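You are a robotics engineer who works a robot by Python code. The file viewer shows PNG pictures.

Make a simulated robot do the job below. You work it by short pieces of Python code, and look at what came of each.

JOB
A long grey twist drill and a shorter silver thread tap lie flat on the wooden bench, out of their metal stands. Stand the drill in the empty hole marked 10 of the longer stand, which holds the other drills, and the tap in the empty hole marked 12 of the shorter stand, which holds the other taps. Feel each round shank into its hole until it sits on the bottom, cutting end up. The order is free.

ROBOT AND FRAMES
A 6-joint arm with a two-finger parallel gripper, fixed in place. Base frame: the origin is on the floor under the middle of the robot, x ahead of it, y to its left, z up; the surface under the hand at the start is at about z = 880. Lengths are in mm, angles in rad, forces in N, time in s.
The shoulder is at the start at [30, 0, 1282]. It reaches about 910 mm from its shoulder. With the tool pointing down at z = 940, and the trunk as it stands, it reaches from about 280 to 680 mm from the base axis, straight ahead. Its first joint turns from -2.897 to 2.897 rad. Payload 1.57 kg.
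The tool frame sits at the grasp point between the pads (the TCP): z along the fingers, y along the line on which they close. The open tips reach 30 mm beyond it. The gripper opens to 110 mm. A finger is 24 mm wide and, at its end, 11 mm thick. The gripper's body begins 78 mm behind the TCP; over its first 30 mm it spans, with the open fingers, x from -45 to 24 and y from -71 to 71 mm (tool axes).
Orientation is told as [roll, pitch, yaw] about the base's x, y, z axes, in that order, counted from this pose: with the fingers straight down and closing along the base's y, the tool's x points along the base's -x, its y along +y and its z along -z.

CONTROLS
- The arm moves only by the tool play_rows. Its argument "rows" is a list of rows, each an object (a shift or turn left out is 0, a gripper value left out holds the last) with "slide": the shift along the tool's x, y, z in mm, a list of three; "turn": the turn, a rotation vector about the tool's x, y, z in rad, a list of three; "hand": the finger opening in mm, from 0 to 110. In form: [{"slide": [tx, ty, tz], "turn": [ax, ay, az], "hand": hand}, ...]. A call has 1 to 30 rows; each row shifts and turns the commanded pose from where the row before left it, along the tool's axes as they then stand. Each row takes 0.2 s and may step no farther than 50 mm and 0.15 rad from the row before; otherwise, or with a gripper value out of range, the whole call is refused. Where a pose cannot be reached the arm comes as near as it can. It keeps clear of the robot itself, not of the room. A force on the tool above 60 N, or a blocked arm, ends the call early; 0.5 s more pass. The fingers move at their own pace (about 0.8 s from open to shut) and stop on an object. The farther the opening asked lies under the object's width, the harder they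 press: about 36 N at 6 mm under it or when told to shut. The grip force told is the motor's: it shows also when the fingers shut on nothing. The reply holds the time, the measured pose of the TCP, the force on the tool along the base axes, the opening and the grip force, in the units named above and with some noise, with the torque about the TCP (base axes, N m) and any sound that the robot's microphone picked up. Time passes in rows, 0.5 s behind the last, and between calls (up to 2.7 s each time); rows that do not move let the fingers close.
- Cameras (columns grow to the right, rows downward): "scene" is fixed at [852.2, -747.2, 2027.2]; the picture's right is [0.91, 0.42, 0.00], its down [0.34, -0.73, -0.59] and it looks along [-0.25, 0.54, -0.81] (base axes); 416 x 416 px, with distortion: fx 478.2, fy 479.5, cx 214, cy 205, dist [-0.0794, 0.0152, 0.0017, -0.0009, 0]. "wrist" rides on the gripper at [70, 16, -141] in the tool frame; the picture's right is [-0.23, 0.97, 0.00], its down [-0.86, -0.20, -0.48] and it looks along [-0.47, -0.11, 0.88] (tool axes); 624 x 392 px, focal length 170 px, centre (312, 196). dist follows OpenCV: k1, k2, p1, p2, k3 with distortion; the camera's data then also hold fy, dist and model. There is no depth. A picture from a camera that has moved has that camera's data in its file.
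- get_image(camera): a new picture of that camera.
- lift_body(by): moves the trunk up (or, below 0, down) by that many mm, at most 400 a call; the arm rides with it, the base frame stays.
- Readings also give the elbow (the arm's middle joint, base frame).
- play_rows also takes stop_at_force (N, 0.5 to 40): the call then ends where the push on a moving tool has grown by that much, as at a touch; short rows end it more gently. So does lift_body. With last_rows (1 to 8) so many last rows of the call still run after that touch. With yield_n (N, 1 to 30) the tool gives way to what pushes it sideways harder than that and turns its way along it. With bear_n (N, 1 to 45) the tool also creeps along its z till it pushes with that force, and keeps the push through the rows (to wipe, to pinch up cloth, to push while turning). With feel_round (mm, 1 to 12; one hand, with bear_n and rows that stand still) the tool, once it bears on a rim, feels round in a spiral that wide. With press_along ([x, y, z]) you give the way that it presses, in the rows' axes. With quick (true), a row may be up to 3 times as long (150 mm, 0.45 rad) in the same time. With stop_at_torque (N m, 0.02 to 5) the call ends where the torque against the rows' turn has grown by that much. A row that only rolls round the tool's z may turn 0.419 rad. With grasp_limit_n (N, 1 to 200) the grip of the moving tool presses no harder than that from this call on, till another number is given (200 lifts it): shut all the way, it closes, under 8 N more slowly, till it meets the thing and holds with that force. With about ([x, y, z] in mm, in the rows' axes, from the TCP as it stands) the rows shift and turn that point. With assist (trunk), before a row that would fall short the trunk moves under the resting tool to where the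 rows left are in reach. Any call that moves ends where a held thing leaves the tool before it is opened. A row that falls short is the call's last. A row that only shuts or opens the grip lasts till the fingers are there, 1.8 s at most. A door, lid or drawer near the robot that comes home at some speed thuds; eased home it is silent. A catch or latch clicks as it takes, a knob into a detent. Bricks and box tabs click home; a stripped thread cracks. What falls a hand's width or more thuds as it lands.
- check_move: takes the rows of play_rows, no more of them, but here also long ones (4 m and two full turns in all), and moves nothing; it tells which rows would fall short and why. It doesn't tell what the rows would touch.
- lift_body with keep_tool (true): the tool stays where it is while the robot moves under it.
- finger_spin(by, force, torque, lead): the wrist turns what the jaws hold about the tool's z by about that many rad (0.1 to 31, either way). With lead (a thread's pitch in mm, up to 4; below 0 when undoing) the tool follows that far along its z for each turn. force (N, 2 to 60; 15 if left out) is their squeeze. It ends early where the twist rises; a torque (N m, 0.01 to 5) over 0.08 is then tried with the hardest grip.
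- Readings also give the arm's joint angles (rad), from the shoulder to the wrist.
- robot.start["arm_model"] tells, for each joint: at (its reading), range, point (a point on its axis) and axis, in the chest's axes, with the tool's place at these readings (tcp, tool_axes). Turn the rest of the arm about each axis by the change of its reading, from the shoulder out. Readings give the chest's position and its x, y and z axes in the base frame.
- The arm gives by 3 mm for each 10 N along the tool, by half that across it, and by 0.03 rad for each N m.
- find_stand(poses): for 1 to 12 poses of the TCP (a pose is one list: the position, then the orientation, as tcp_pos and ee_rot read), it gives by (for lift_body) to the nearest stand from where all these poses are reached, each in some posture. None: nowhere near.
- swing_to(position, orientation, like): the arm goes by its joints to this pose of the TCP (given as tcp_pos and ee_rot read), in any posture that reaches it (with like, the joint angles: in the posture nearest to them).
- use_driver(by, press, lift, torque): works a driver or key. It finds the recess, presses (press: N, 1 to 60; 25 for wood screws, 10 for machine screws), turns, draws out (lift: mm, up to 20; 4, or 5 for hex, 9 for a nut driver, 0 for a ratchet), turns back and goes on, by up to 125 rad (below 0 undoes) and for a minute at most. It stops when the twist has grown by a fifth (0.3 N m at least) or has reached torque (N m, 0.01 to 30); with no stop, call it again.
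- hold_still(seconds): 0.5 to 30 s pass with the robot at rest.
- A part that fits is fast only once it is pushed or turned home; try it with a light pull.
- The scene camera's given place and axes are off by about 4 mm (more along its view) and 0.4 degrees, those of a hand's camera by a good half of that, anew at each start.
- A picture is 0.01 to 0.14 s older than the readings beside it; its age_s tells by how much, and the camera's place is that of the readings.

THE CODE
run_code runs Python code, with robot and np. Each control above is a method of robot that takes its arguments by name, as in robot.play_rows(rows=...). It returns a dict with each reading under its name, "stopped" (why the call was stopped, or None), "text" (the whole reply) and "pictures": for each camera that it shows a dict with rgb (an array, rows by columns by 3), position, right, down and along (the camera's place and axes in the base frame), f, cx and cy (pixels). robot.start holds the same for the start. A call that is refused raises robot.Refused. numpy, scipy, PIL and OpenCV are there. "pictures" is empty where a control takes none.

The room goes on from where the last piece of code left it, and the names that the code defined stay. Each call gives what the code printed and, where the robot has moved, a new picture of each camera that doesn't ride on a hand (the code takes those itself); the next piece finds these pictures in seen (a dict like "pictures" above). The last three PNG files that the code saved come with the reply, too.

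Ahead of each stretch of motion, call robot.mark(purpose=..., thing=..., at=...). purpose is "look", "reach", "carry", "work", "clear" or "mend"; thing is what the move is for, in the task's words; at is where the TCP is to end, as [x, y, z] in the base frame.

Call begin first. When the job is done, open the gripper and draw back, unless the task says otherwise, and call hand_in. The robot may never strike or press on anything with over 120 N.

Request:
begin()

```text
The code runs in /workdir/runs/start0.
clock: 0.0
tcp_pos: [469.4, 271.0, 1197.8]
ee_rot: [0.0, -0.001, 0.0]
force: [-0.1, 0.4, 0.1]
torque: [0.0, -0.03, 0.06]
finger_gap: 109.9
grasp_force: 0.0
joint angles: [-0.552, 0.574, 0.0, 1.463, -0.365, 1.302, 0.188]
elbow: [211.5, 117.9, 1548.7]
trunk travel left (down, up): [-275.0, 315.0]
chest position: [0.6, 0.3, 1281.6]
chest axes: [[1.0, 0.0, 0.0], [0.0, 1.0, 0.0], [0.0, 0.0, 1.0]]
at 0 s; pictures: scene
```

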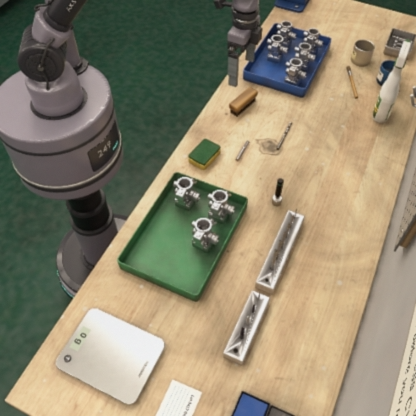

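```python
from PIL import Image
import cv2, json
print(robot.start.keys())
print(robot.start['arm_model'])
s=robot.get_image(camera='scene'); w=robot.get_image(camera='wrist')
print(s['text']); 
S=s['pictures']['scene']; W=w['pictures']['wrist']
print({k:v for k,v in S.items() if k!='rgb'}); print({k:v for k,v in W.items() if k!='rgb'})
def save(img,name,sc=1,box=None):
    im=Image.fromarray(img)
    if box: im=im.crop(box)
    im=im.resize((int(im.width*sc),int(im.height*sc)),Image.BICUBIC); im.save(name)
save(S['rgb'],'s.png',2.5); save(W['rgb'],'w.png',2); save(S['rgb'],'s2.png',5,(190,90,330,380))
```

```text
dict_keys(['stopped', 'text', 'clock', 'tcp_pos', 'ee_rot', 'force', 'torque', 'finger_gap', 'grasp_force', 'joint angles', 'elbow', 'trunk travel left (down, up)', 'chest position', 'chest axes', 'pictures', 'arm_model'])
{'at': [-0.55187, 0.57369, 0.0, 1.46241, -0.36408, 1.30271, 0.18797], 'range': [[-2.86234, 2.86234], [-1.46608, 2.05949], [0.0, 0.0], [0.03491, 2.56563], [-2.86234, 2.86234], [-2.86234, 2.86234], [-3.00197, 3.00197]], 'point': [[30.0, 0.0, -161.9], [30.0, 0.0, 0.0], [77.6, 29.3, 86.5], [214.7, 113.8, 268.4], [305.8, 169.9, 255.6], [469.8, 270.8, 158.9], [469.7, 270.8, 88.9]], 'axis': [[0.0, 0.0, -1.0], [-0.5243, 0.8515, 0.0], [0.0, 0.0, 0.0], [-0.5243, 0.8515, 0.0], [0.7609, 0.4686, -0.4488], [-0.1615, 0.8508, -0.5], [-0.0001, 0.0002, -1.0]], 'slides': [False, False, False, False, False, False, False], 'tcp': [469.7, 270.8, -84.1], 'tool_axes': [[-1.0, 0.0003, 0.0001], [0.0003, 1.0, 0.0002], [-0.0001, 0.0002, -1.0]]}
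taken
{'position': array([ 852.2, -747.2, 2027.2]), 'right': array([0.9078, 0.4193, 0.    ]), 'down': array([ 0.3384, -0.7327, -0.5904]), 'along': array([-0.2476,  0.536 , -0.8071]), 'f': 478.2, 'cx': 214.0, 'cy': 205.0, 'fy': 479.5, 'dist': array([-0.0794,  0.0152,  0.0017, -0.0009,  0.    ]), 'model': 'radial', 'age_s': 0.029}
{'position': array([ 399.4,  287.2, 1339. ]), 'right': array([ 2.280e-01,  9.737e-01, -8.000e-04]), 'down': array([ 0.8558, -0.2   ,  0.4772]), 'along': array([ 0.4645, -0.1095, -0.8788]), 'f': 169.7, 'cx': 312.0, 'cy': 196.0, 'age_s': 0.048}
at 0 s; pictures: s.png, w.png, s2.png
```

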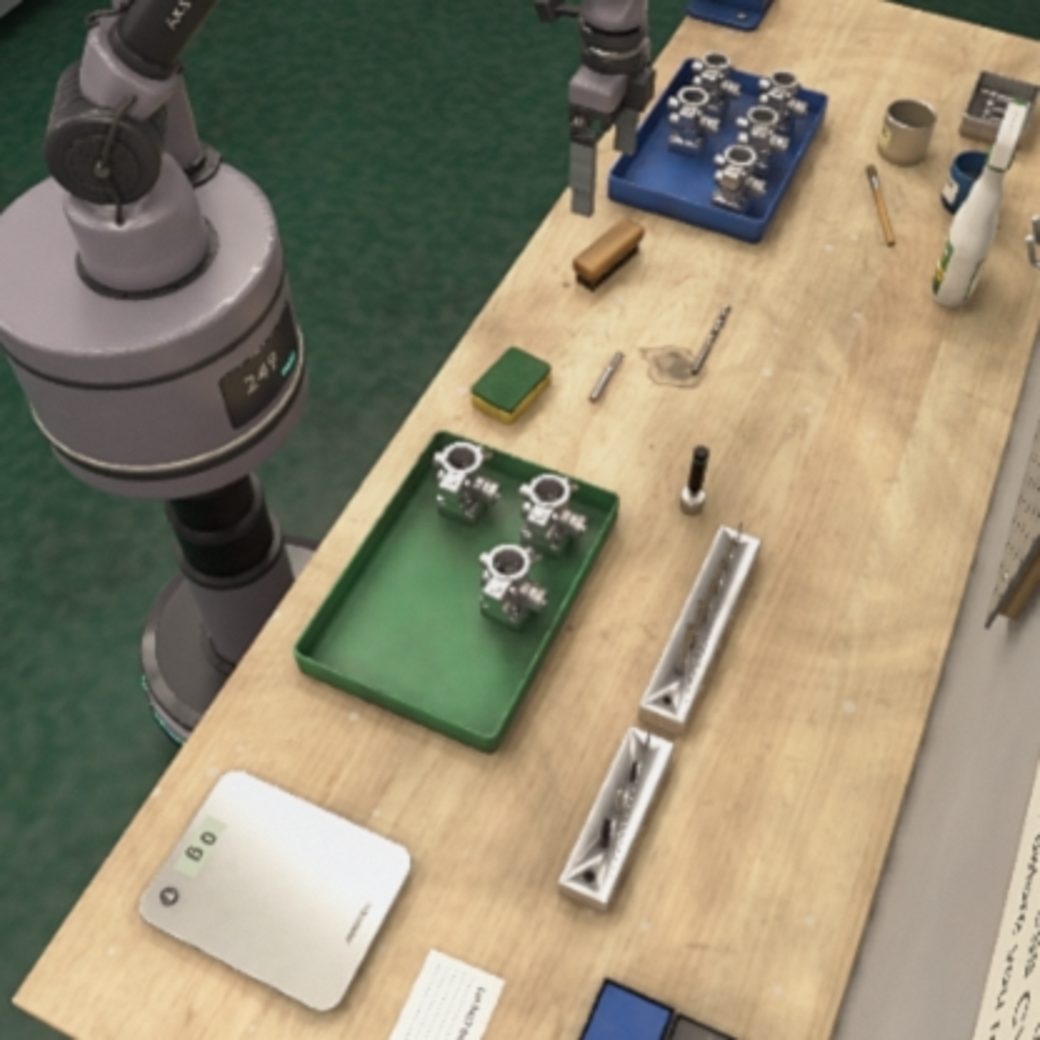

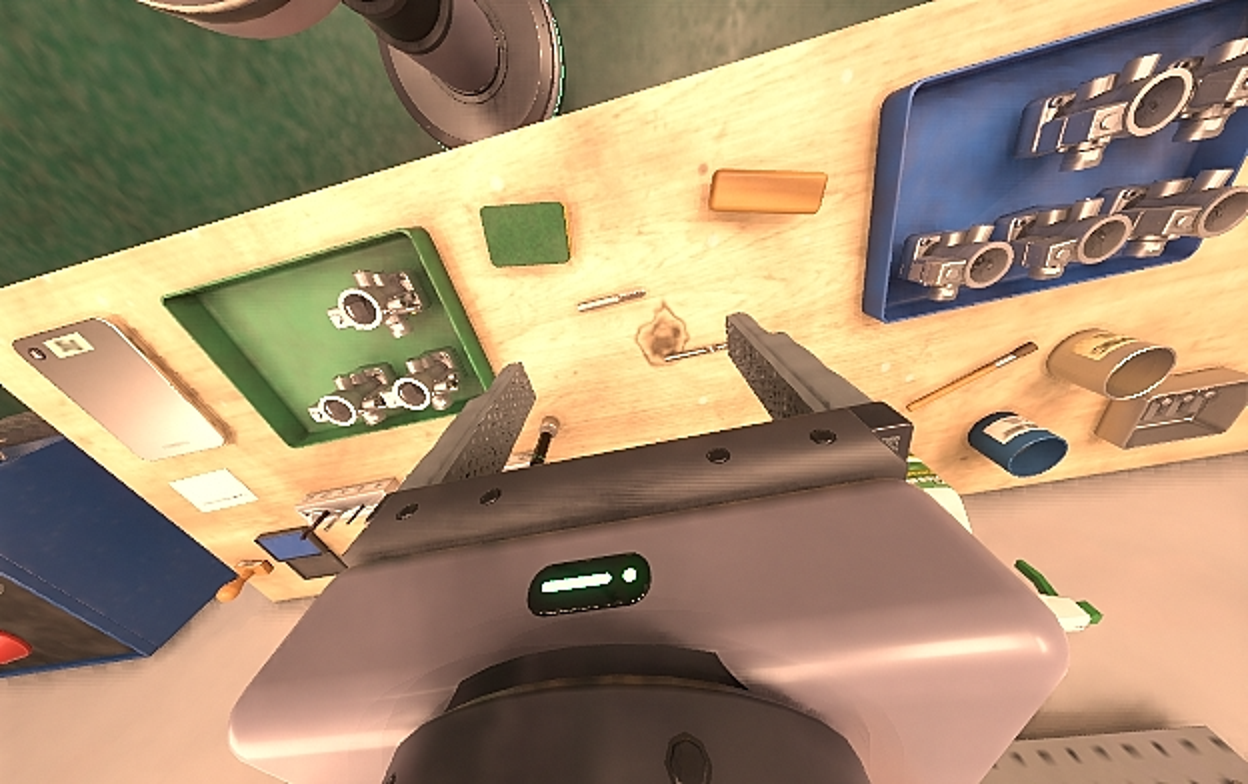

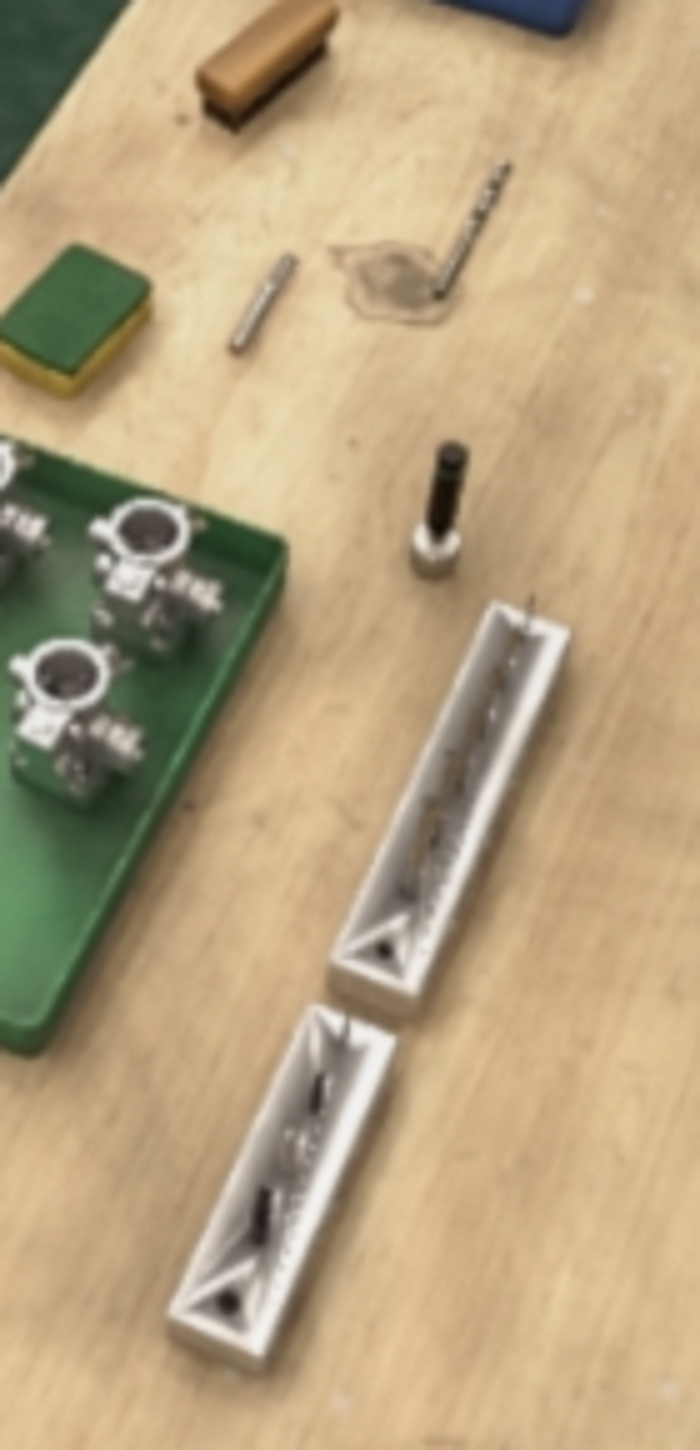

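```python
from scipy.spatial.transform import Rotation as Rot
np.set_printoptions(precision=2,suppress=True,linewidth=150)
def ray(C,u,v):
    if 'dist' in C:
        K=np.array([[C['f'],0,C['cx']],[0,C['fy'],C['cy']],[0,0,1]])
        x,y=cv2.undistortPoints(np.array([[[u,v]]],float),K,np.array(C['dist']))[0,0]
    else: x,y=(u-C['cx'])/C['f'],(v-C['cy'])/C['f']
    d=x*np.array(C['right'])+y*np.array(C['down'])+np.array(C['along'])
    return np.array(C['position'],float),d/np.linalg.norm(d)
def onz(C,u,v,z):
    o,d=ray(C,u,v); return o+d*(z-o[2])/d[2]
def proj(C,P):
    q=np.array(P,float)-C['position']; x,y,z=q@C['right'],q@C['down'],q@C['along']; x/=z;y/=z
    if 'dist' in C:
        k1,k2,p1,p2,k3=C['dist']; r2=x*x+y*y; a=1+k1*r2+k2*r2*r2
        x,y=x*a+2*p1*x*y+p2*(r2+2*x*x), y*a+p1*(r2+2*y*y)+2*p2*x*y
    return np.array([C['cx']+C['f']*x,C['cy']+C.get('fy',C['f'])*y])
def s2(u,v): return (190+u/5-0.5,90+v/5-0.5)
for n,p,z in [('tap a',(236,350),885),('tap b',(292,256),885),('drill a',(440,296),885),('drill b',(508,162),885),('gauge',(435,565),885),
  ('L1',(497,603),915),('L2',(571,630),915),('L3',(412,995),915),('L4',(333,962),915),('Lhole',(384,948),915),
  ('S1',(316,1005),915),('S2',(396,1037),915),('S3',(262,1350),915),('S4',(170,1315),915),('Shole',(228,1301),915),('L3b',(410,1015),880),('S3b',(262,1372),880)]:
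    print(n,onz(S,*s2(*p),z))
for n,p in [('tap a',(579,308)),('tap b',(645,293)),('drill a',(666,358)),('gauge',(549,425))]:
    print(n,onz(W,p[0]/2-.5,p[1]/2-.5,885))
# average several stills
ims=[robot.get_image(camera='scene')['pictures']['scene']['rgb'].astype(float) for i in range(6)]
Sm=np.mean(ims,0).astype(np.uint8)
ims=[robot.get_image(camera='wrist')['pictures']['wrist']['rgb'].astype(float) for i in range(4)]
Wm=np.mean(ims,0).astype(np.uint8)
save(Sm,'a.png',7,(215,200,315,370)); save(Wm,'b.png',8,(270,130,390,200)); save(Sm,'c.png',10,(225,110,305,170))
```

```text
tap a [492.35 204.24 885.  ]
tap b [493.44 295.51 885.  ]
drill a [594.31 303.13 885.  ]
drill b [593.65 439.68 885.  ]
gauge [666.77  97.72 885.  ]
L1 [713.43  65.1  915.  ]
L2 [758.15  65.03 915.  ]
L3 [ 756.64 -186.33  915.  ]
L4 [ 712.74 -185.8   915.  ]
Lhole [ 733.83 -167.27  915.  ]
S1 [ 713.95 -212.07  915.  ]
S2 [ 757.61 -211.65  915.  ]
S3 [ 758.25 -387.51  915.  ]
S4 [ 712.14 -390.23  915.  ]
Shole [ 734.38 -372.55  915.  ]
L3b [ 756.8  -179.95  880.  ]
S3b [ 759.49 -386.08  880.  ]
tap a [499.13 200.16 885.  ]
tap b [499.95 290.23 885.  ]
drill a [596.92 301.26 885.  ]
gauge [668.51  98.55 885.  ]
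at 0 s; pictures: a.png, b.png, c.png
```

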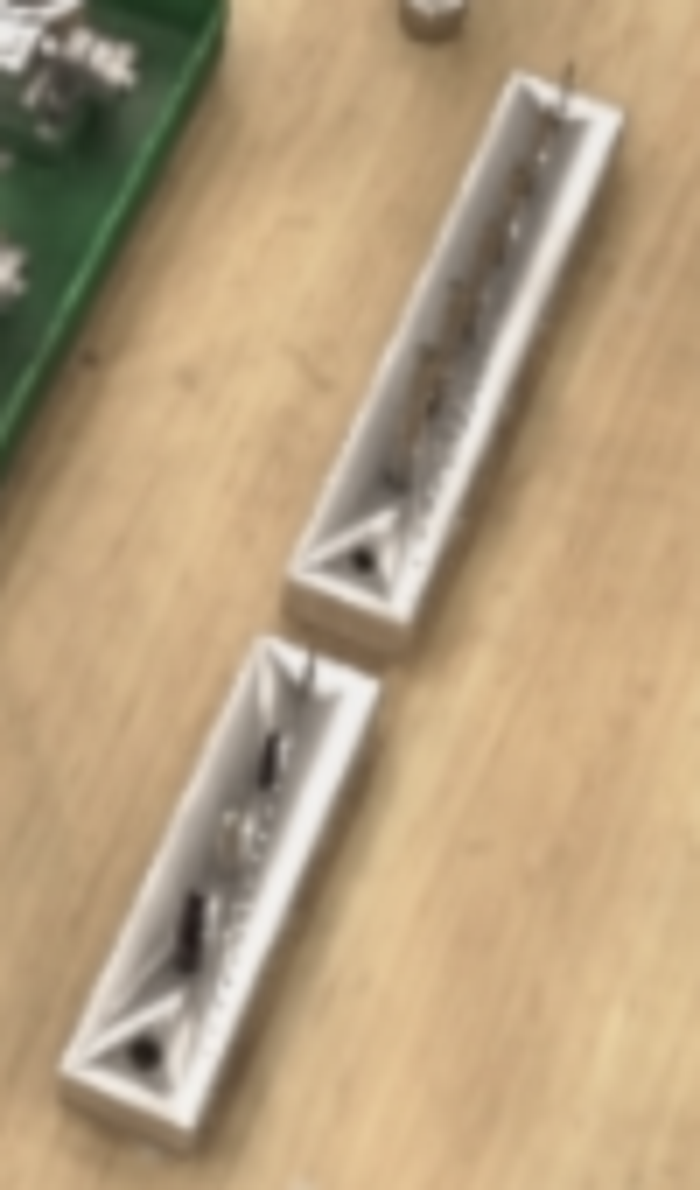

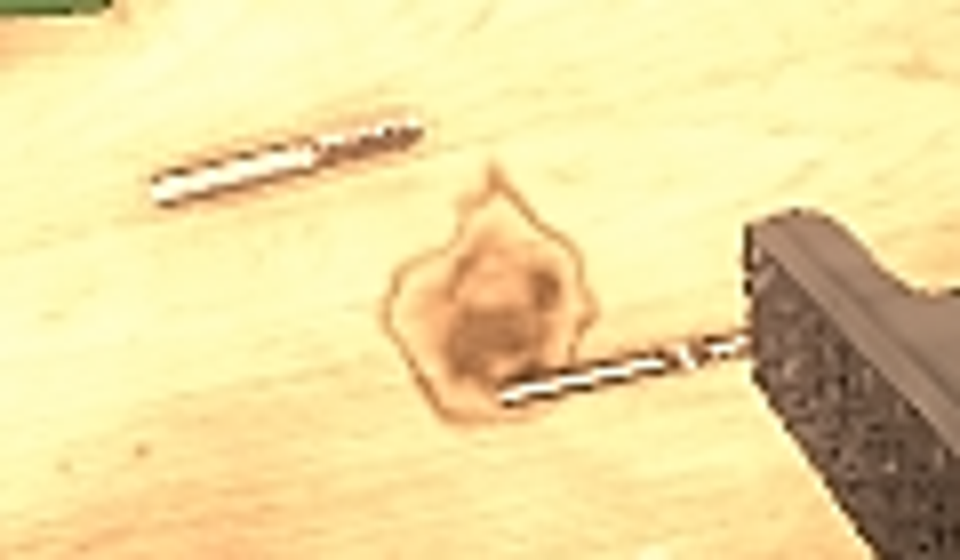

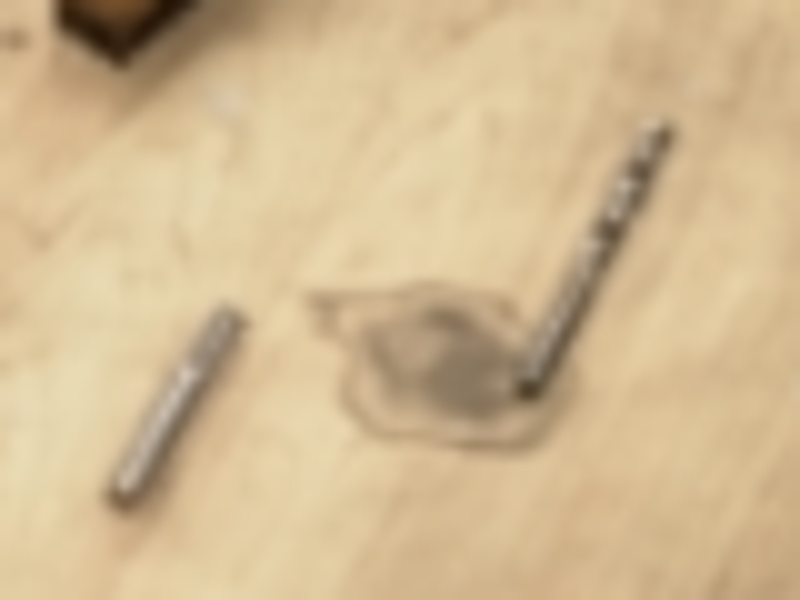

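```python
def s1(u,v): return (u/2.5-0.5,v/2.5-0.5)
for n,p,z in [('tray1',(440,432),905),('tray2',(620,492),905),('tray3',(492,742),905),('tray4',(295,652),905),('tray3b',(492,752),880),
 ('p1top',(460,458),960),('p2top',(549,490),960),('p3top',(506,560),960),('p3bot',(508,612),885),
 ('scale1',(232,770),900),('scale2',(413,855),900),('scale3',(333,1012),900),('scale4',(138,910),900),('gaugetop',(700,452),970),
 ('sponge',(512,375),910),('brush',(608,250),915),('blue1',(610,180),905),('blue2',(760,232),905),('edge1',(15,1000),880),('edge2',(565,192),880),('far',(835,1035),880)]:
    print(n,onz(S,*s1(*p),z))
def tri(obs):
    A=np.zeros((3,3));b=np.zeros(3)
    for C,u,v in obs:
        o,d=ray(C,u,v); M=np.eye(3)-np.outer(d,d); A+=M;b+=M@o
    P=np.linalg.solve(A,b); return P,[np.round(proj(C,P)-(u,v),1) for C,u,v in obs]
w1=lambda u,v:(u/2-.5,v/2-.5)
print('p1',tri([(S,*s1(460,458)),(W,*w1(358,310))]))
print('p2',tri([(S,*s1(549,490)),(W,*w1(410,394))]))
print('p3',tri([(S,*s1(506,560)),(W,*w1(338,410))]))
print('tray4',tri([(S,*s1(295,652)),(W,*w1(162,298))]))
print('tray3',tri([(S,*s1(492,742)),(W,*w1(292,446))]))
print('tapa',tri([(S,*s2(236,350)),(W,*w1(579,308))]))
print('tapb',tri([(S,*s2(292,256)),(W,*w1(645,293))]))
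AM=robot.start['arm_model']
q0=np.array(AM['at']); PT=np.array(AM['point']); AX=np.array(AM['axis']); RG=np.array(AM['range'])
R0=np.array(AM['tool_axes']).T
def fk(q,chest=np.array([0.6,0.3,1281.6]),pts=False):
    R=np.eye(3);t=np.zeros(3);P=[]
    for i in range(7):
        P.append(R@PT[i]+t+chest)
        if i==2: continue
        Ri=Rot.from_rotvec(AX[i]/np.linalg.norm(AX[i])*(q[i]-q0[i])).as_matrix()
        t=t+R@(PT[i]-Ri@PT[i]); R=R@Ri
    p=R@np.array(AM['tcp'])+t+chest
    return (p,R@R0,P) if pts else (p,R@R0)
print(fk(q0))
RD=np.diag([-1.,1,-1])
def Rof(rpy): return Rot.from_euler('xyz',rpy).as_matrix()@RD
def rpyof(R): return Rot.from_matrix(R@RD).as_euler('xyz')
from scipy.optimize import least_squares
idx=[0,1,3,4,5,6]
def ik(p,R,qs,chest=np.array([0.6,0.3,1281.6]),bound=True):
    def f(x):
        q=np.zeros(7);q[idx]=x;pp,RR=fk(q,chest)
        return np.r_[pp-p,200*Rot.from_matrix(RR@R.T).as_rotvec()]
    if bound: r=least_squares(f,np.clip(np.array(qs)[idx],RG[idx,0]+1e-3,RG[idx,1]-1e-3),bounds=(RG[idx,0],RG[idx,1]))
    else: r=least_squares(f,np.array(qs)[idx])
    q=np.zeros(7);q[idx]=r.x;return q,np.linalg.norm(r.fun)
save(Wm,'b.png',5,(140,150,460,290))
```

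```text
tray1 [348.96  61.01 905.  ]
tray2 [584.31  68.27 905.  ]
tray3 [ 587.81 -282.72  905.  ]
tray4 [ 349.34 -277.52  905.  ]
tray3b [ 586.89 -282.56  880.  ]
p1top [412.41  -3.43 960.  ]
p2top [523.99  -2.56 960.  ]
p3top [ 521.04 -107.91  960.  ]
p3bot [ 530.01 -124.98  885.  ]
scale1 [ 360.53 -420.37  900.  ]
scale2 [ 569.49 -420.62  900.  ]
scale3 [ 573.09 -581.54  900.  ]
scale4 [ 357.52 -580.66  900.  ]
gaugetop [661.   112.35 970.  ]
sponge [390.49 179.1  910.  ]
brush [412.15 442.11 915.  ]
blue1 [351.66 596.06 905.  ]
blue2 [589.01 580.   905.  ]
edge1 [ 293.27 -699.06  880.  ]
edge2 [290.46 571.47 880.  ]
far [ 995.61 -405.16  880.  ]
p1 (array([423.45, -14.91, 977.43]), [array([1.3, 0.3]), array([-1.7, -1.4])])
p2 (array([530.89, -13.65, 976.97]), [array([0.7, 0. ]), array([-0.6, -0.5])])
p3 (array([ 529.65, -115.85,  975.46]), [array([1.5, 0.1]), array([-1.5, -1.1])])
tray4 (array([ 360.68, -284.55,  922.18]), [array([1.2, 0.5]), array([-1.9, -1.1])])
tray3 (array([ 593.23, -287.5 ,  918.5 ]), [array([0.9, 0.1]), array([-0.8, -0.5])])
tapa (array([495.96, 200.4 , 890.96]), [array([ 0.6, -0.1]), array([-0.5, -0.6])])
tapb (array([496.98, 289.46, 892.68]), [array([ 0.4, -0.1]), array([-0.4, -0.4])])
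(array([ 470.3,  271.1, 1197.5]), array([[-1.,  0., -0.],
       [ 0.,  1.,  0.],
       [ 0.,  0., -1.]]))
at 0 s; pictures: b.png
```

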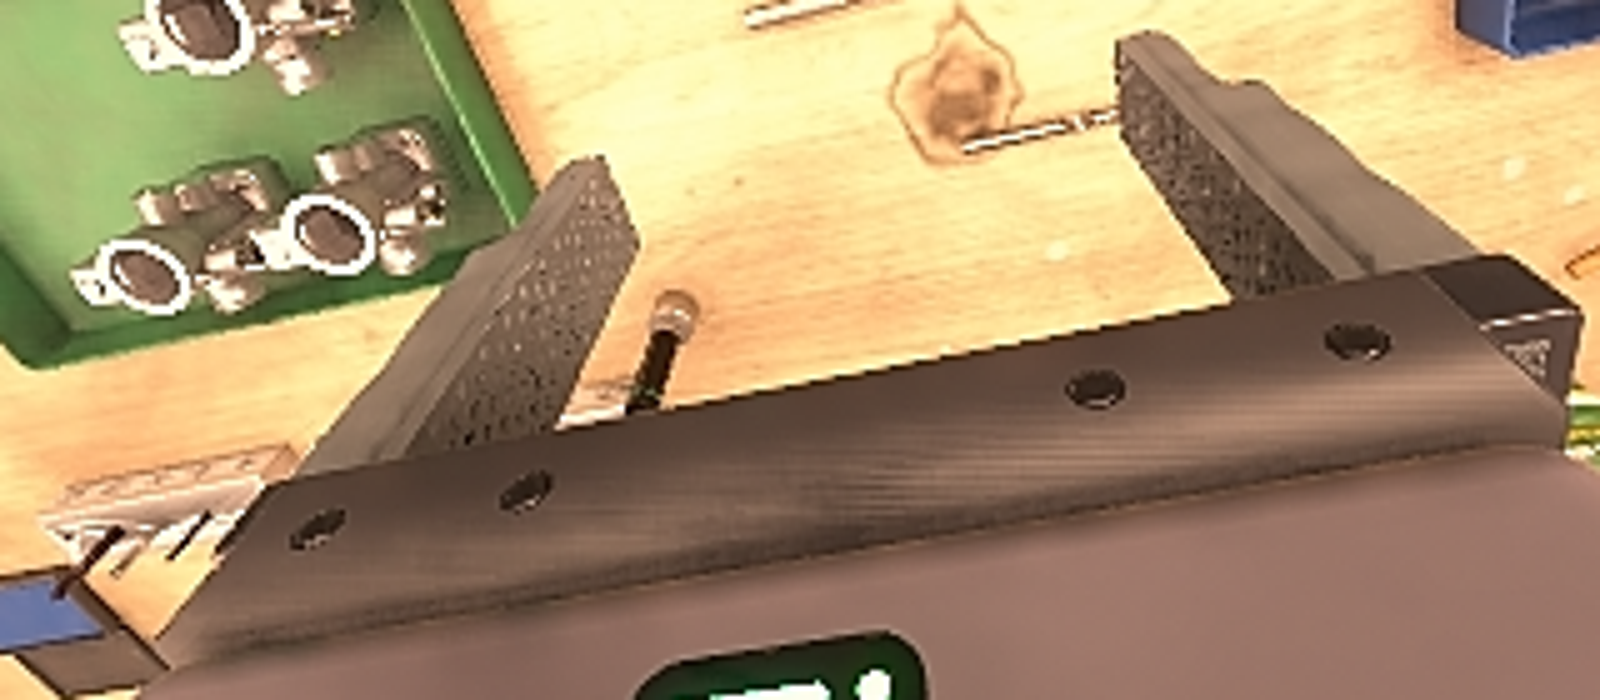

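```python
def Rgrasp(tilt,camup=True,az=0.):
    # a: direction to the cutting end; hand leans toward the cutting end by tilt
    a=np.array([-np.sin(az),np.cos(az),0]); z=-np.cos(tilt)*np.array([0,0,1.])-np.sin(tilt)*a
    x=np.cos(tilt)*a-np.sin(tilt)*np.array([0,0,1.])
    if not camup: x=-x
    return np.c_[x,np.cross(z,x),z]
def Rins(tilt,yaw,camup=True):
    h=np.array([np.cos(yaw),np.sin(yaw),0]); u=np.array([0,0,1.])
    z=np.cos(tilt)*h-np.sin(tilt)*u; x=np.cos(tilt)*u+np.sin(tilt)*h
    if not camup: x=-x
    return np.c_[x,np.cross(z,x),z]
def allik(p,R,chest=np.array([0.6,0.3,1281.6])):
    out=[]
    for j5 in (-2,-.7,.7,2):
      for j6 in (-1.2,1.2):
        for j7 in (-2,0,2):
            q,e=ik(p,R,[-np.arctan2(p[1],p[0]),0.9,0,1.2,j5,j6,j7],chest)
            if e<1 and not any(np.abs(q-o).max()<.05 for o in out): out.append(q)
    return out
d=np.radians
for cu in (True,False):
    t=d(15)
    print('camup',cu)
    for nm,g in (('tap',(496,265,886)),('drill',(595,380,885))):
        R=Rgrasp(t,cu); print(' grasp',nm,allik(np.array(g)-24*R[:,2],R))
    for nm,g,ys in (('tap',(734,-372,955),(-45,-20,0,20)),('drill',(734,-167,965),(-20,0,15,30,45))):
        for y in ys:
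            R=Rins(t,d(y),cu); print(' ins',nm,y,allik(np.array(g)-24*R[:,2],R))
```

```text
camup True
 grasp tap [array([-0.62,  1.24,  0.  ,  1.18, -0.55,  1.04,  2.1 ])]
 grasp drill []
 ins tap -45 [array([ 0.35,  1.52,  0.  ,  1.02, -2.76,  0.91, -0.59])]
 ins tap -20 [array([ 0.55,  1.48,  0.  ,  1.11, -0.04, -0.9 , -2.75]), array([ 0.55,  1.48,  0.  ,  1.11,  2.62,  0.9 , -0.09])]
 ins tap 0 [array([ 0.7 ,  1.6 ,  0.  ,  0.81, -0.77, -0.95, -2.26]), array([0.7 , 1.6 , 0.  , 0.81, 1.87, 0.95, 0.38])]
 ins tap 20 []
 ins drill -20 [array([ 0.17,  1.33,  0.  ,  1.52,  0.53, -1.2 , -2.87])]
 ins drill 0 [array([ 0.36,  1.34,  0.  ,  1.48, -0.08, -1.19, -2.69]), array([ 0.36,  1.34,  0.  ,  1.48,  2.4 ,  1.19, -0.2 ])]
 ins drill 15 [array([ 0.48,  1.39,  0.  ,  1.31, -0.56, -1.18, -2.48]), array([0.48, 1.39, 0.  , 1.31, 1.94, 1.18, 0.02])]
 ins drill 30 [array([ 0.55,  1.51,  0.  ,  0.99, -0.98, -1.26, -2.15]), array([0.55, 1.51, 0.  , 0.99, 1.47, 1.26, 0.3 ])]
 ins drill 45 []
camup False
 grasp tap [array([-0.62,  1.24,  0.  ,  1.18, -0.55,  1.04, -1.04])]
 grasp drill []
 ins tap -45 [array([ 0.35,  1.51,  0.  ,  1.02,  0.86, -0.91, -0.11]), array([ 0.35,  1.52,  0.  ,  1.02, -2.76,  0.91,  2.55])]
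 ins tap -20 [array([ 0.55,  1.48,  0.  ,  1.11, -0.04, -0.9 ,  0.39])]
 ins tap 0 [array([ 0.7 ,  1.6 ,  0.  ,  0.81, -0.77, -0.95,  0.88]), array([ 0.7 ,  1.6 ,  0.  ,  0.81,  1.87,  0.95, -2.76])]
 ins tap 20 []
 ins drill -20 [array([ 0.17,  1.33,  0.  ,  1.52,  0.53, -1.2 ,  0.27])]
 ins drill 0 [array([ 0.36,  1.34,  0.  ,  1.48, -0.08, -1.19,  0.46]), array([0.36, 1.34, 0.  , 1.48, 2.4 , 1.19, 2.94])]
 ins drill 15 [array([ 0.48,  1.39,  0.  ,  1.31, -0.55, -1.18,  0.67])]
 ins drill 30 [array([ 0.55,  1.51,  0.  ,  0.99, -0.98, -1.26,  1.  ]), array([ 0.55,  1.51,  0.  ,  0.99,  1.47,  1.26, -2.84])]
 ins drill 45 []
at 0 s; pictures: none, as the robot has not moved
```

```python
def Rg2(tilt,roll,az=0.):
    a=np.array([-np.sin(az),np.cos(az),0])
    return Rot.from_rotvec(-a*roll).as_matrix()@Rgrasp(tilt,True,az)
print(Rg2(0,d(8)))
def pose(g,R,e=26): return list(np.array(g)-e*R[:,2])+list(rpyof(R))
for yg in (360,375,390,405):
  for tl in (0,5):
    for ro in (0,4,6,8,10,12,15):
        R=Rg2(d(tl),d(ro)); P=pose((596,yg,885),R)
        q,e=ik(np.array(P[:3]),R,[-0.6,1.4,0,.6,-.3,1.2,2.1],np.array([.6,.3,1281.6-120]))
        if e<.5:
            r=robot.find_stand(poses=[P]); print(yg,tl,ro,q,r['text'].replace('\n',' ')[:120]); break
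for j4 in (0.035,0.2,0.4,0.6):
    q=q0.copy();q[3]=j4; P=fk(q,pts=True)[2]; print(j4,np.linalg.norm(P[5]-P[1]))
save(Sm,'a.png',8,(200,0,290,100))
```

```text
[[ 0.    0.99  0.14]
 [ 1.    0.    0.  ]
 [ 0.    0.14 -0.99]]
360 0 4 [-0.58  1.31  0.    0.56 -0.45  1.43  1.76] by: None
360 5 6 [-0.62  1.38  0.    0.44 -0.59  1.54  1.78] by: None
375 0 4 [-0.6   1.42  0.    0.34 -0.51  1.58  1.71] by: None
375 5 8 [-0.65  1.4   0.    0.39 -0.61  1.54  1.81] by: None
390 0 6 [-0.63  1.46  0.    0.26 -0.54  1.6   1.74] by: None
390 5 10 [-0.67  1.44  0.    0.3  -0.65  1.57  1.83] by: None
405 0 10 [-0.66  1.35  0.    0.49 -0.51  1.37  1.88] by: None
405 5 15 [-0.71  1.34  0.    0.54 -0.64  1.34  2.01] by: None
0.035 661.1788633197174
0.2 664.0051797560219
0.4 661.3853559293595
0.6 652.1676568227944
at 0 s; pictures: scene, a.png
```

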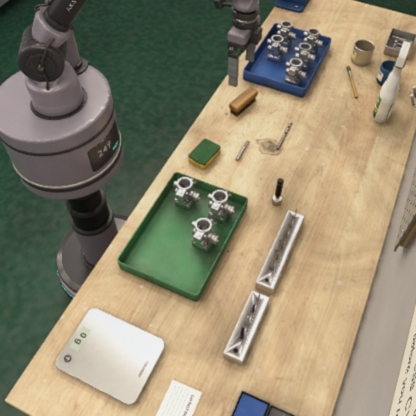

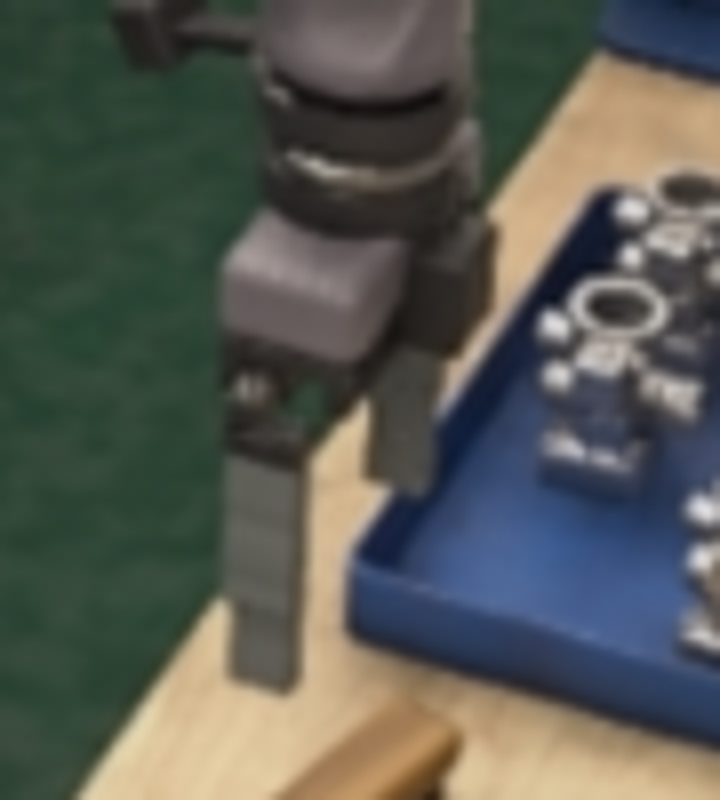

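```python
for yg in (350,370,385,400):
  for tl in (0,5,10):
    for ro in (0,4,6,8,10,12,14,16,18,20,25):
        R=Rg2(d(tl),d(ro)); P=pose((596,yg,885),R)
        r=robot.find_stand(poses=[P])
        if r['by'] is not None:
            q,e=ik(np.array(P[:3]),R,[-0.6,1.4,0,.6,-.3,1.2,2.1],np.array([.6,.3,1281.6+r['by']]))
            print(yg,tl,ro,q,e,r['text'].replace('\n',' ')[:120]); break
print(robot.find_stand(poses=[pose((496,262,886),Rg2(d(12),0))])['text'])
print(robot.find_stand(poses=[pose((734,-372,950),Rins(d(12),0))])['text'])
print(robot.find_stand(poses=[pose((734,-167,975),Rins(0,d(30)))])['text'])
```

```text
350 0 10 [-0.59  1.19  0.    0.9  -0.41  1.07  1.95] 2.6967215084153477e-12 by: -100.0
350 5 14 [-0.64  1.19  0.    0.91 -0.56  1.07  2.09] 3.8513581655849783e-13 by: -100.0
350 10 18 [-0.69  1.21  0.    0.89 -0.72  1.11  2.22] 1.1718829013444471e-13 by: -100.0
370 0 14 [-0.64  1.18  0.    0.93 -0.46  0.98  2.06] 2.6728101040022087e-13 by: -100.0
370 5 18 [-0.68  1.2   0.    0.92 -0.62  1.01  2.21] 3.4417636925769354e-13 by: -100.0
370 10 25 [-0.74  1.2   0.    0.97 -0.84  1.    2.44] 2.606906565087919e-13 by: -100.0
385 0 16 [-0.66  1.2   0.    0.91 -0.49  0.97  2.12] 5.516164051958551e-13 by: -100.0
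385 5 20 [-0.71  1.21  0.    0.89 -0.66  1.01  2.26] 1.8019846488308806e-12 by: -100.0
385 10 25 [-0.76  1.24  0.    0.88 -0.84  1.06  2.41] 2.024512675250535e-13 by: -100.0
400 0 18 [-0.69  1.21  0.    0.89 -0.53  0.96  2.17] 3.8262380754572266e-13 by: -100.0
400 5 25 [-0.75  1.21  0.    0.94 -0.76  0.93  2.42] 1.423165512567366e-13 by: -100.0
by: -100.0
by: -200.0
code6:12: UserWarning: Gimbal lock detected. Setting third angle to zero since it is not possible to uniquely determine all angles.
  print(robot.find_stand(poses=[pose((734,-167,975),Rins(0,d(30)))])['text'])
by: -200.0
at 0 s; pictures: scene
```

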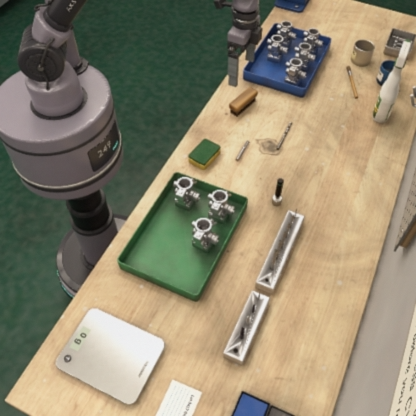

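```python
import warnings; warnings.filterwarnings('ignore')
def rows_between(pa,Ra,pb,Rb):
    return {'slide':list(map(float,Ra.T@(pb-pa))),'turn':list(map(float,Rot.from_matrix(Ra.T@Rb).as_rotvec()))}
p_now=np.array(robot.start['tcp_pos']);R_now=Rof(robot.start['ee_rot'])
for yg,tl,ro in ((360,0,4),(360,0,6),(385,0,6),(385,0,8),(385,0,10),(385,0,12)):
    R=Rg2(d(tl),d(ro)); P=np.array(pose((596,yg,885+120),R)[:3])
    q,e=ik(P,R,[-0.6,1.4,0,.6,-.3,1.2,2.1])
    r=robot.check_move(rows=[rows_between(p_now,R_now,P,R)]); print(yg,tl,ro,q,round(e,1),r['text'].replace('\n',' ')[:400])
```

```text
360 0 4 [-0.58  1.31  0.    0.56 -0.45  1.43  1.76] 0.0 every row is in reach
360 0 6 [-0.59  1.26  0.    0.68 -0.43  1.32  1.82] 0.0 every row is in reach
385 0 6 [-0.62  1.39  0.    0.41 -0.5   1.49  1.78] 0.0 every row is in reach
385 0 8 [-0.63  1.31  0.    0.58 -0.47  1.35  1.85] 0.0 every row is in reach
385 0 10 [-0.64  1.26  0.    0.69 -0.46  1.24  1.92] 0.0 every row is in reach
385 0 12 [-0.65  1.22  0.    0.78 -0.47  1.15  1.98] 0.0 every row is in reach
at 0 s; pictures: scene
```

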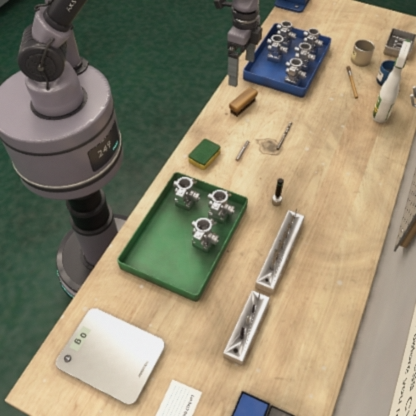

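```python
views={}
def snap(name,n=4,cam='wrist'):
    rs=[robot.get_image(camera=cam)['pictures'][cam] for i in range(n)]
    C=dict(rs[-1]); C['rgb']=np.mean([r['rgb'].astype(float) for r in rs],0).round().astype(np.uint8)
    for k in ('position','right','down','along'): C[k]=np.mean([r[k] for r in rs],0)
    views[name]=C; return C
views['w0']=dict(W,rgb=Wm); views['s0']=dict(S,rgb=Sm)
last=None
def upd(r):
    global last,p_now,R_now,q_now,chest
    last=r; p_now=np.array(r['tcp_pos']); R_now=Rof(r['ee_rot']); q_now=np.array(r['joint angles']); chest=np.array(r['chest position'])
    print(r['text']); return r
robot.mark(purpose='reach',thing='thread tap',at=[496,270,910])
upd(robot.lift_body(by=-120))
C=snap('w1'); print({k:v for k,v in C.items() if k!='rgb'})
save(C['rgb'],'w.png',2); save(C['rgb'],'b.png',8,(265,120,405,230))
```

```text
clock: 2.0
tcp_pos: [471.0, 270.7, 1078.1]
ee_rot: [0.0, -0.001, 0.0]
force: [0.1, 0.0, 1.3]
torque: [-0.02, 0.04, -0.02]
finger_gap: 109.9
grasp_force: 0.1
joint angles: [-0.552, 0.572, 0.0, 1.461, -0.365, 1.304, 0.188]
elbow: [215.5, 113.2, 1433.6]
trunk travel left (down, up): [-155.0, 435.0]
chest position: [0.1, -0.6, 1162.1]
chest axes: [[1.0, 0.0, 0.0], [0.0, 1.0, 0.0], [0.0, 0.0, 1.0]]
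{'position': array([ 399.8,  286.9, 1220.1]), 'right': array([0.23, 0.97, 0.  ]), 'down': array([ 0.85, -0.2 ,  0.48]), 'along': array([ 0.47, -0.11, -0.88]), 'f': 169.7, 'cx': 312.0, 'cy': 196.0, 'age_s': 0.031}
at 2 s; pictures: scene, w.png, b.png
```

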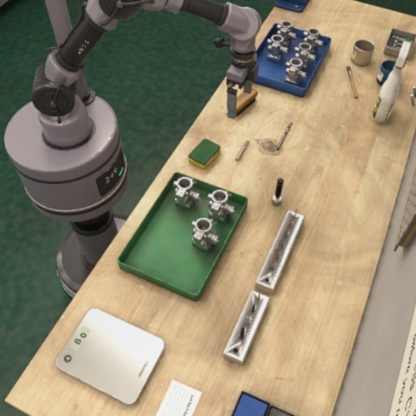

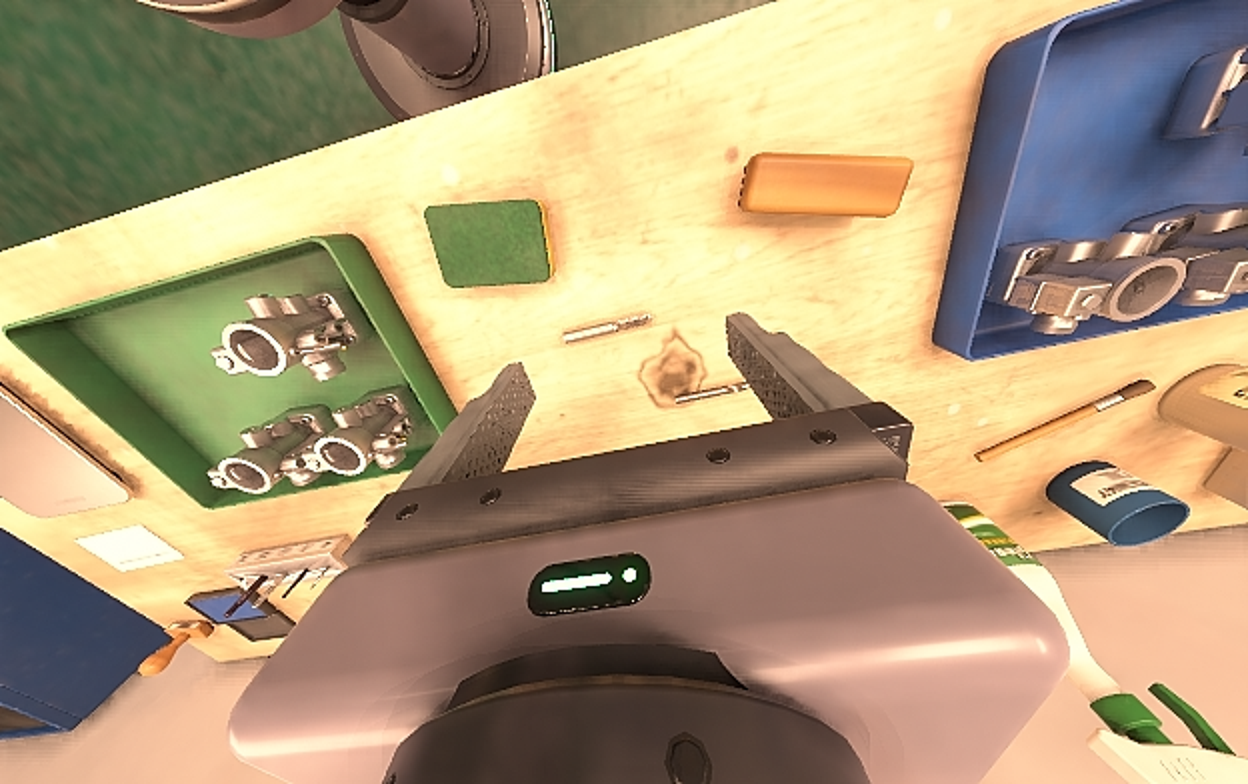

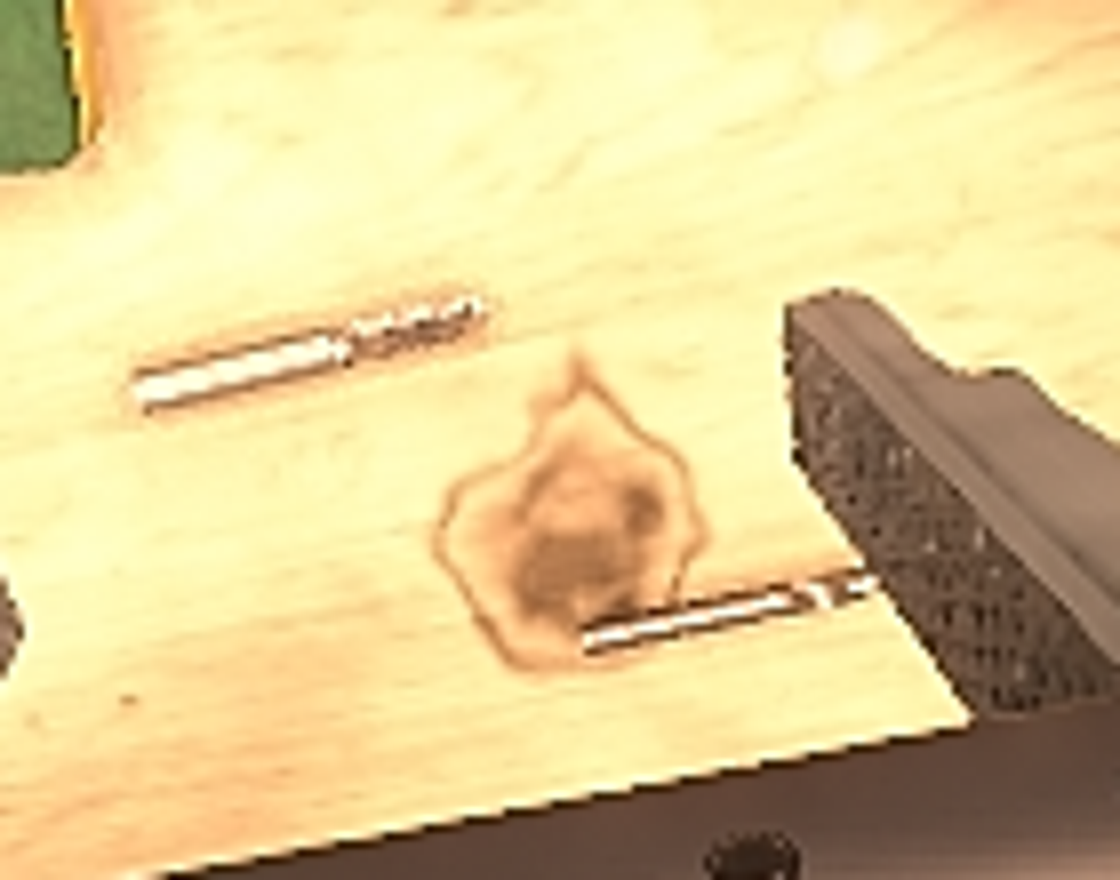

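```python
def cp(box,sc): return lambda u,v:(box[0]+u/sc-.5,box[1]+v/sc-.5)
c=cp((265,120),8)
for n,p in (('tap a',(137,392)),('tap mid',(345,345)),('tap b',(487,306)),('drill a',(584,642)),('drill m',(865,583))):
    print(n,onz(C,*c(*p),886))
for i in range(4):
    r=robot.get_image(camera='wrist'); print(r['pictures']['wrist']['position'],r['pictures']['wrist']['along']*1000, list(r.keys()))
print(R_now.T@(C['position']-p_now), R_now.T@C['right']*1000,R_now.T@C['down']*1000,R_now.T@C['along']*1000)
for sy in (-1,1):
    for sx in (-1,1): print(sy,sx,proj(C,p_now+R_now@np.array([12*sx,55*sy,30])))
save(C['rgb'],'a.png',12,(100,255,190,320)); save(C['rgb'],'b.png',8,(235,145,395,215))
S1=snap('s1',4,'scene'); save(S1['rgb'],'c.png',7,(140,0,290,130))
```

```text
tap a [499.99 199.42 886.  ]
tap mid [500.1  254.55 886.  ]
tap b [498.44 291.46 886.  ]
drill a [599.67 299.8  886.  ]
drill m [598.75 378.59 886.  ]
[ 399.8  286.9 1220.1] [ 465.9 -108.4 -878.2] ['stopped', 'text', 'taken', 'pictures']
[ 399.8  286.9 1220.1] [ 465.9 -108.4 -878.2] ['stopped', 'text', 'taken', 'pictures']
[ 399.8  286.9 1220.1] [ 465.9 -108.4 -878.2] ['stopped', 'text', 'taken', 'pictures']
[ 399.8  286.9 1220.1] [ 465.9 -108.4 -878.2] ['stopped', 'text', 'taken', 'pictures']
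[  71.06   16.2  -142.07] [-227.5   973.8    -0.37] [-855.48 -200.1  -477.54] [-465.02 -108.4   878.67]
-1 -1 [268.61 198.69]
-1 1 [261.04 180.16]
1 -1 [363.76 178.74]
1 1 [361.76 157.66]
at 2 s; pictures: a.png, b.png, c.png
```

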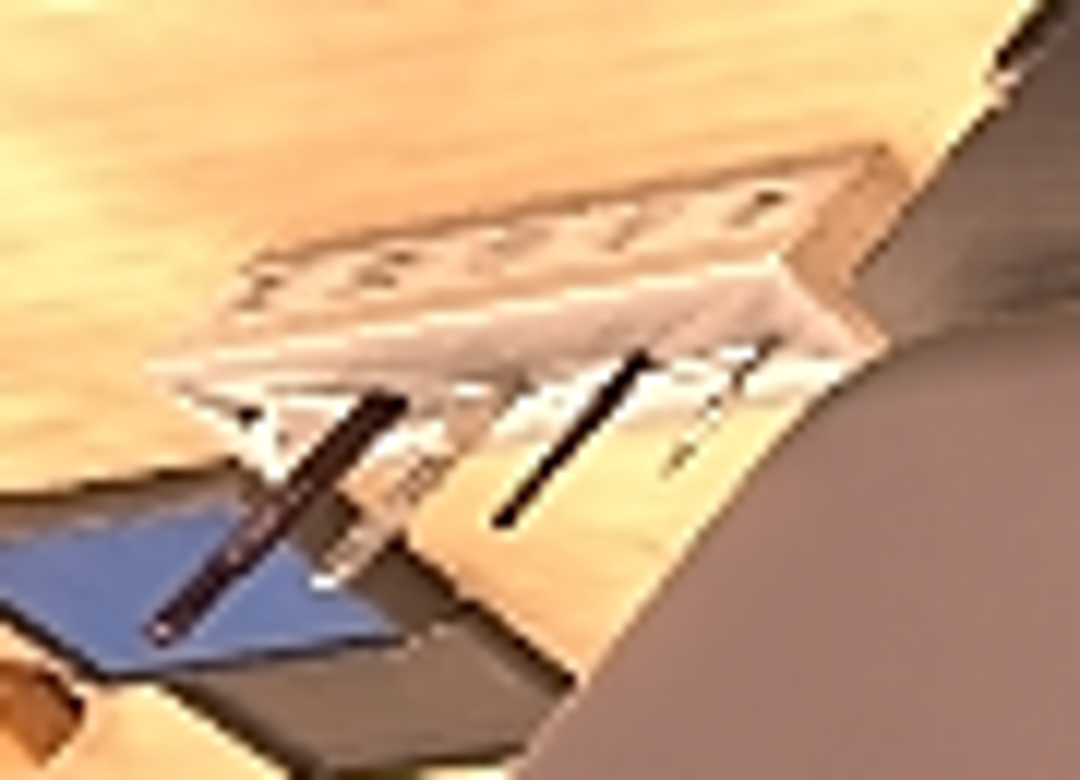

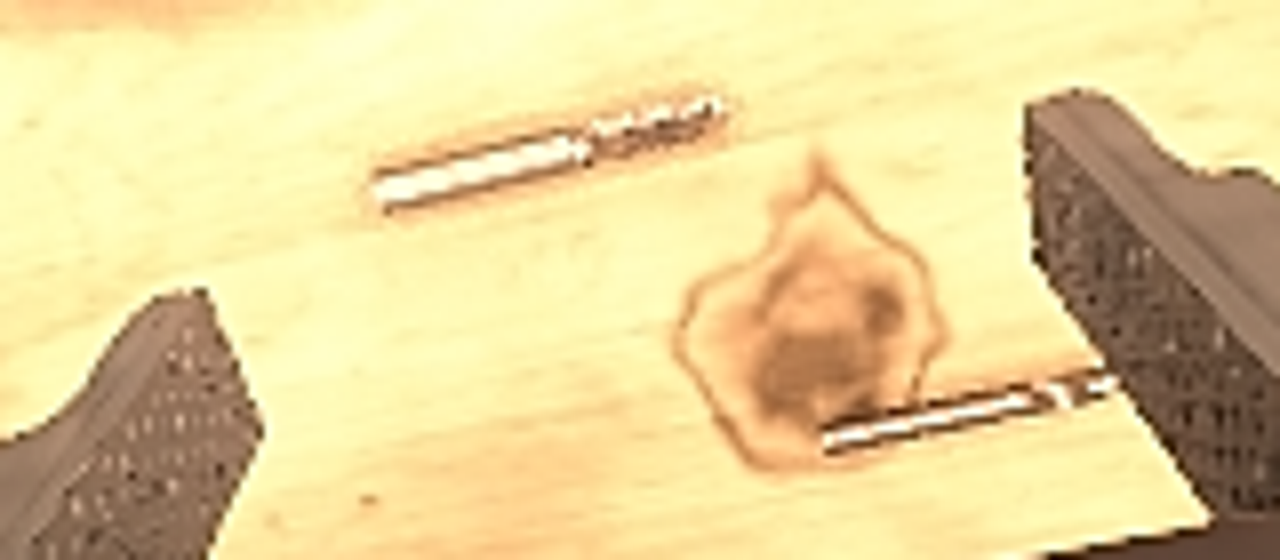

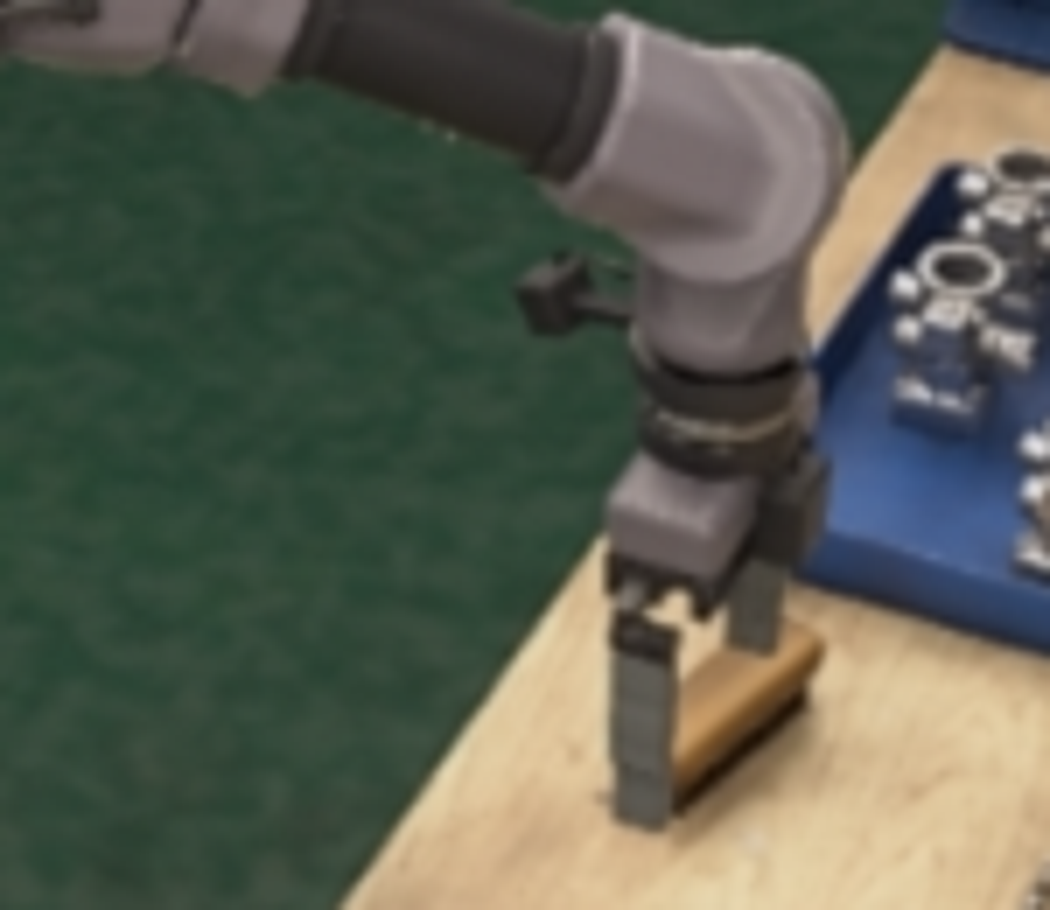

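```python
c=cp((100,255),12)
for n,p in (('bot -y',(250,262)),('bot +y',(888,146))):
    B=onz(C,*c(*p),880); print(n,B)
    t={'bot -y':(146,368),'bot +y':(778,260)}[n]
    o,dd=ray(C,*c(*t)); k=((B-o)[:2]@dd[:2])/(dd[:2]@dd[:2]); print('  top',o+k*dd)
print(tri([(C,*c(146,368)),(S,*s2(170,1315))]),tri([(C,*c(778,260)),(S,*s2(316,1005))]),tri([(C,*c(248,413)),(S,*s2(228,1301))]))
for n,b,t in (('10',(385,402),(160,630)),('8',(510,385),(322,578)),('6',(645,357),(503,520)),('4',(772,342),(668,470))):
    B=onz(C,*c(*b),912);o,dd=ray(C,*c(*t)); k=((B-o)[:2]@dd[:2])/(dd[:2]@dd[:2]); print(n,B,o+k*dd)
print(onz(C,*c(248,413),912))
```

```text
bot -y [ 719.72 -392.34  880.  ]
  top [ 721.57 -391.46  907.81]
bot +y [ 718.27 -206.87  880.  ]
  top [ 716.41 -208.06  912.5 ]
(array([ 715.14, -387.1 ,  910.49]), [array([-1.4, -0.7]), array([ 1.6, -0. ])]) (array([ 715.17, -209.56,  911.89]), [array([-0.6, -0.4]), array([ 0.7, -0.1])]) (array([ 735.6 , -370.99,  912.59]), [array([-0.6, -0.3]), array([ 0.7, -0. ])])
10 [ 741.76 -335.87  912.  ] [ 741.48 -336.02  965.02]
8 [ 742.96 -301.55  912.  ] [ 741.79 -302.23  958.01]
6 [ 741.03 -262.53  912.  ] [ 741.18 -262.44  950.87]
4 [ 742.99 -229.25  912.  ] [ 743.21 -229.1   942.97]
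[ 737.83 -371.7   912.  ]
at 2 s; pictures: none, as the robot has not moved
```

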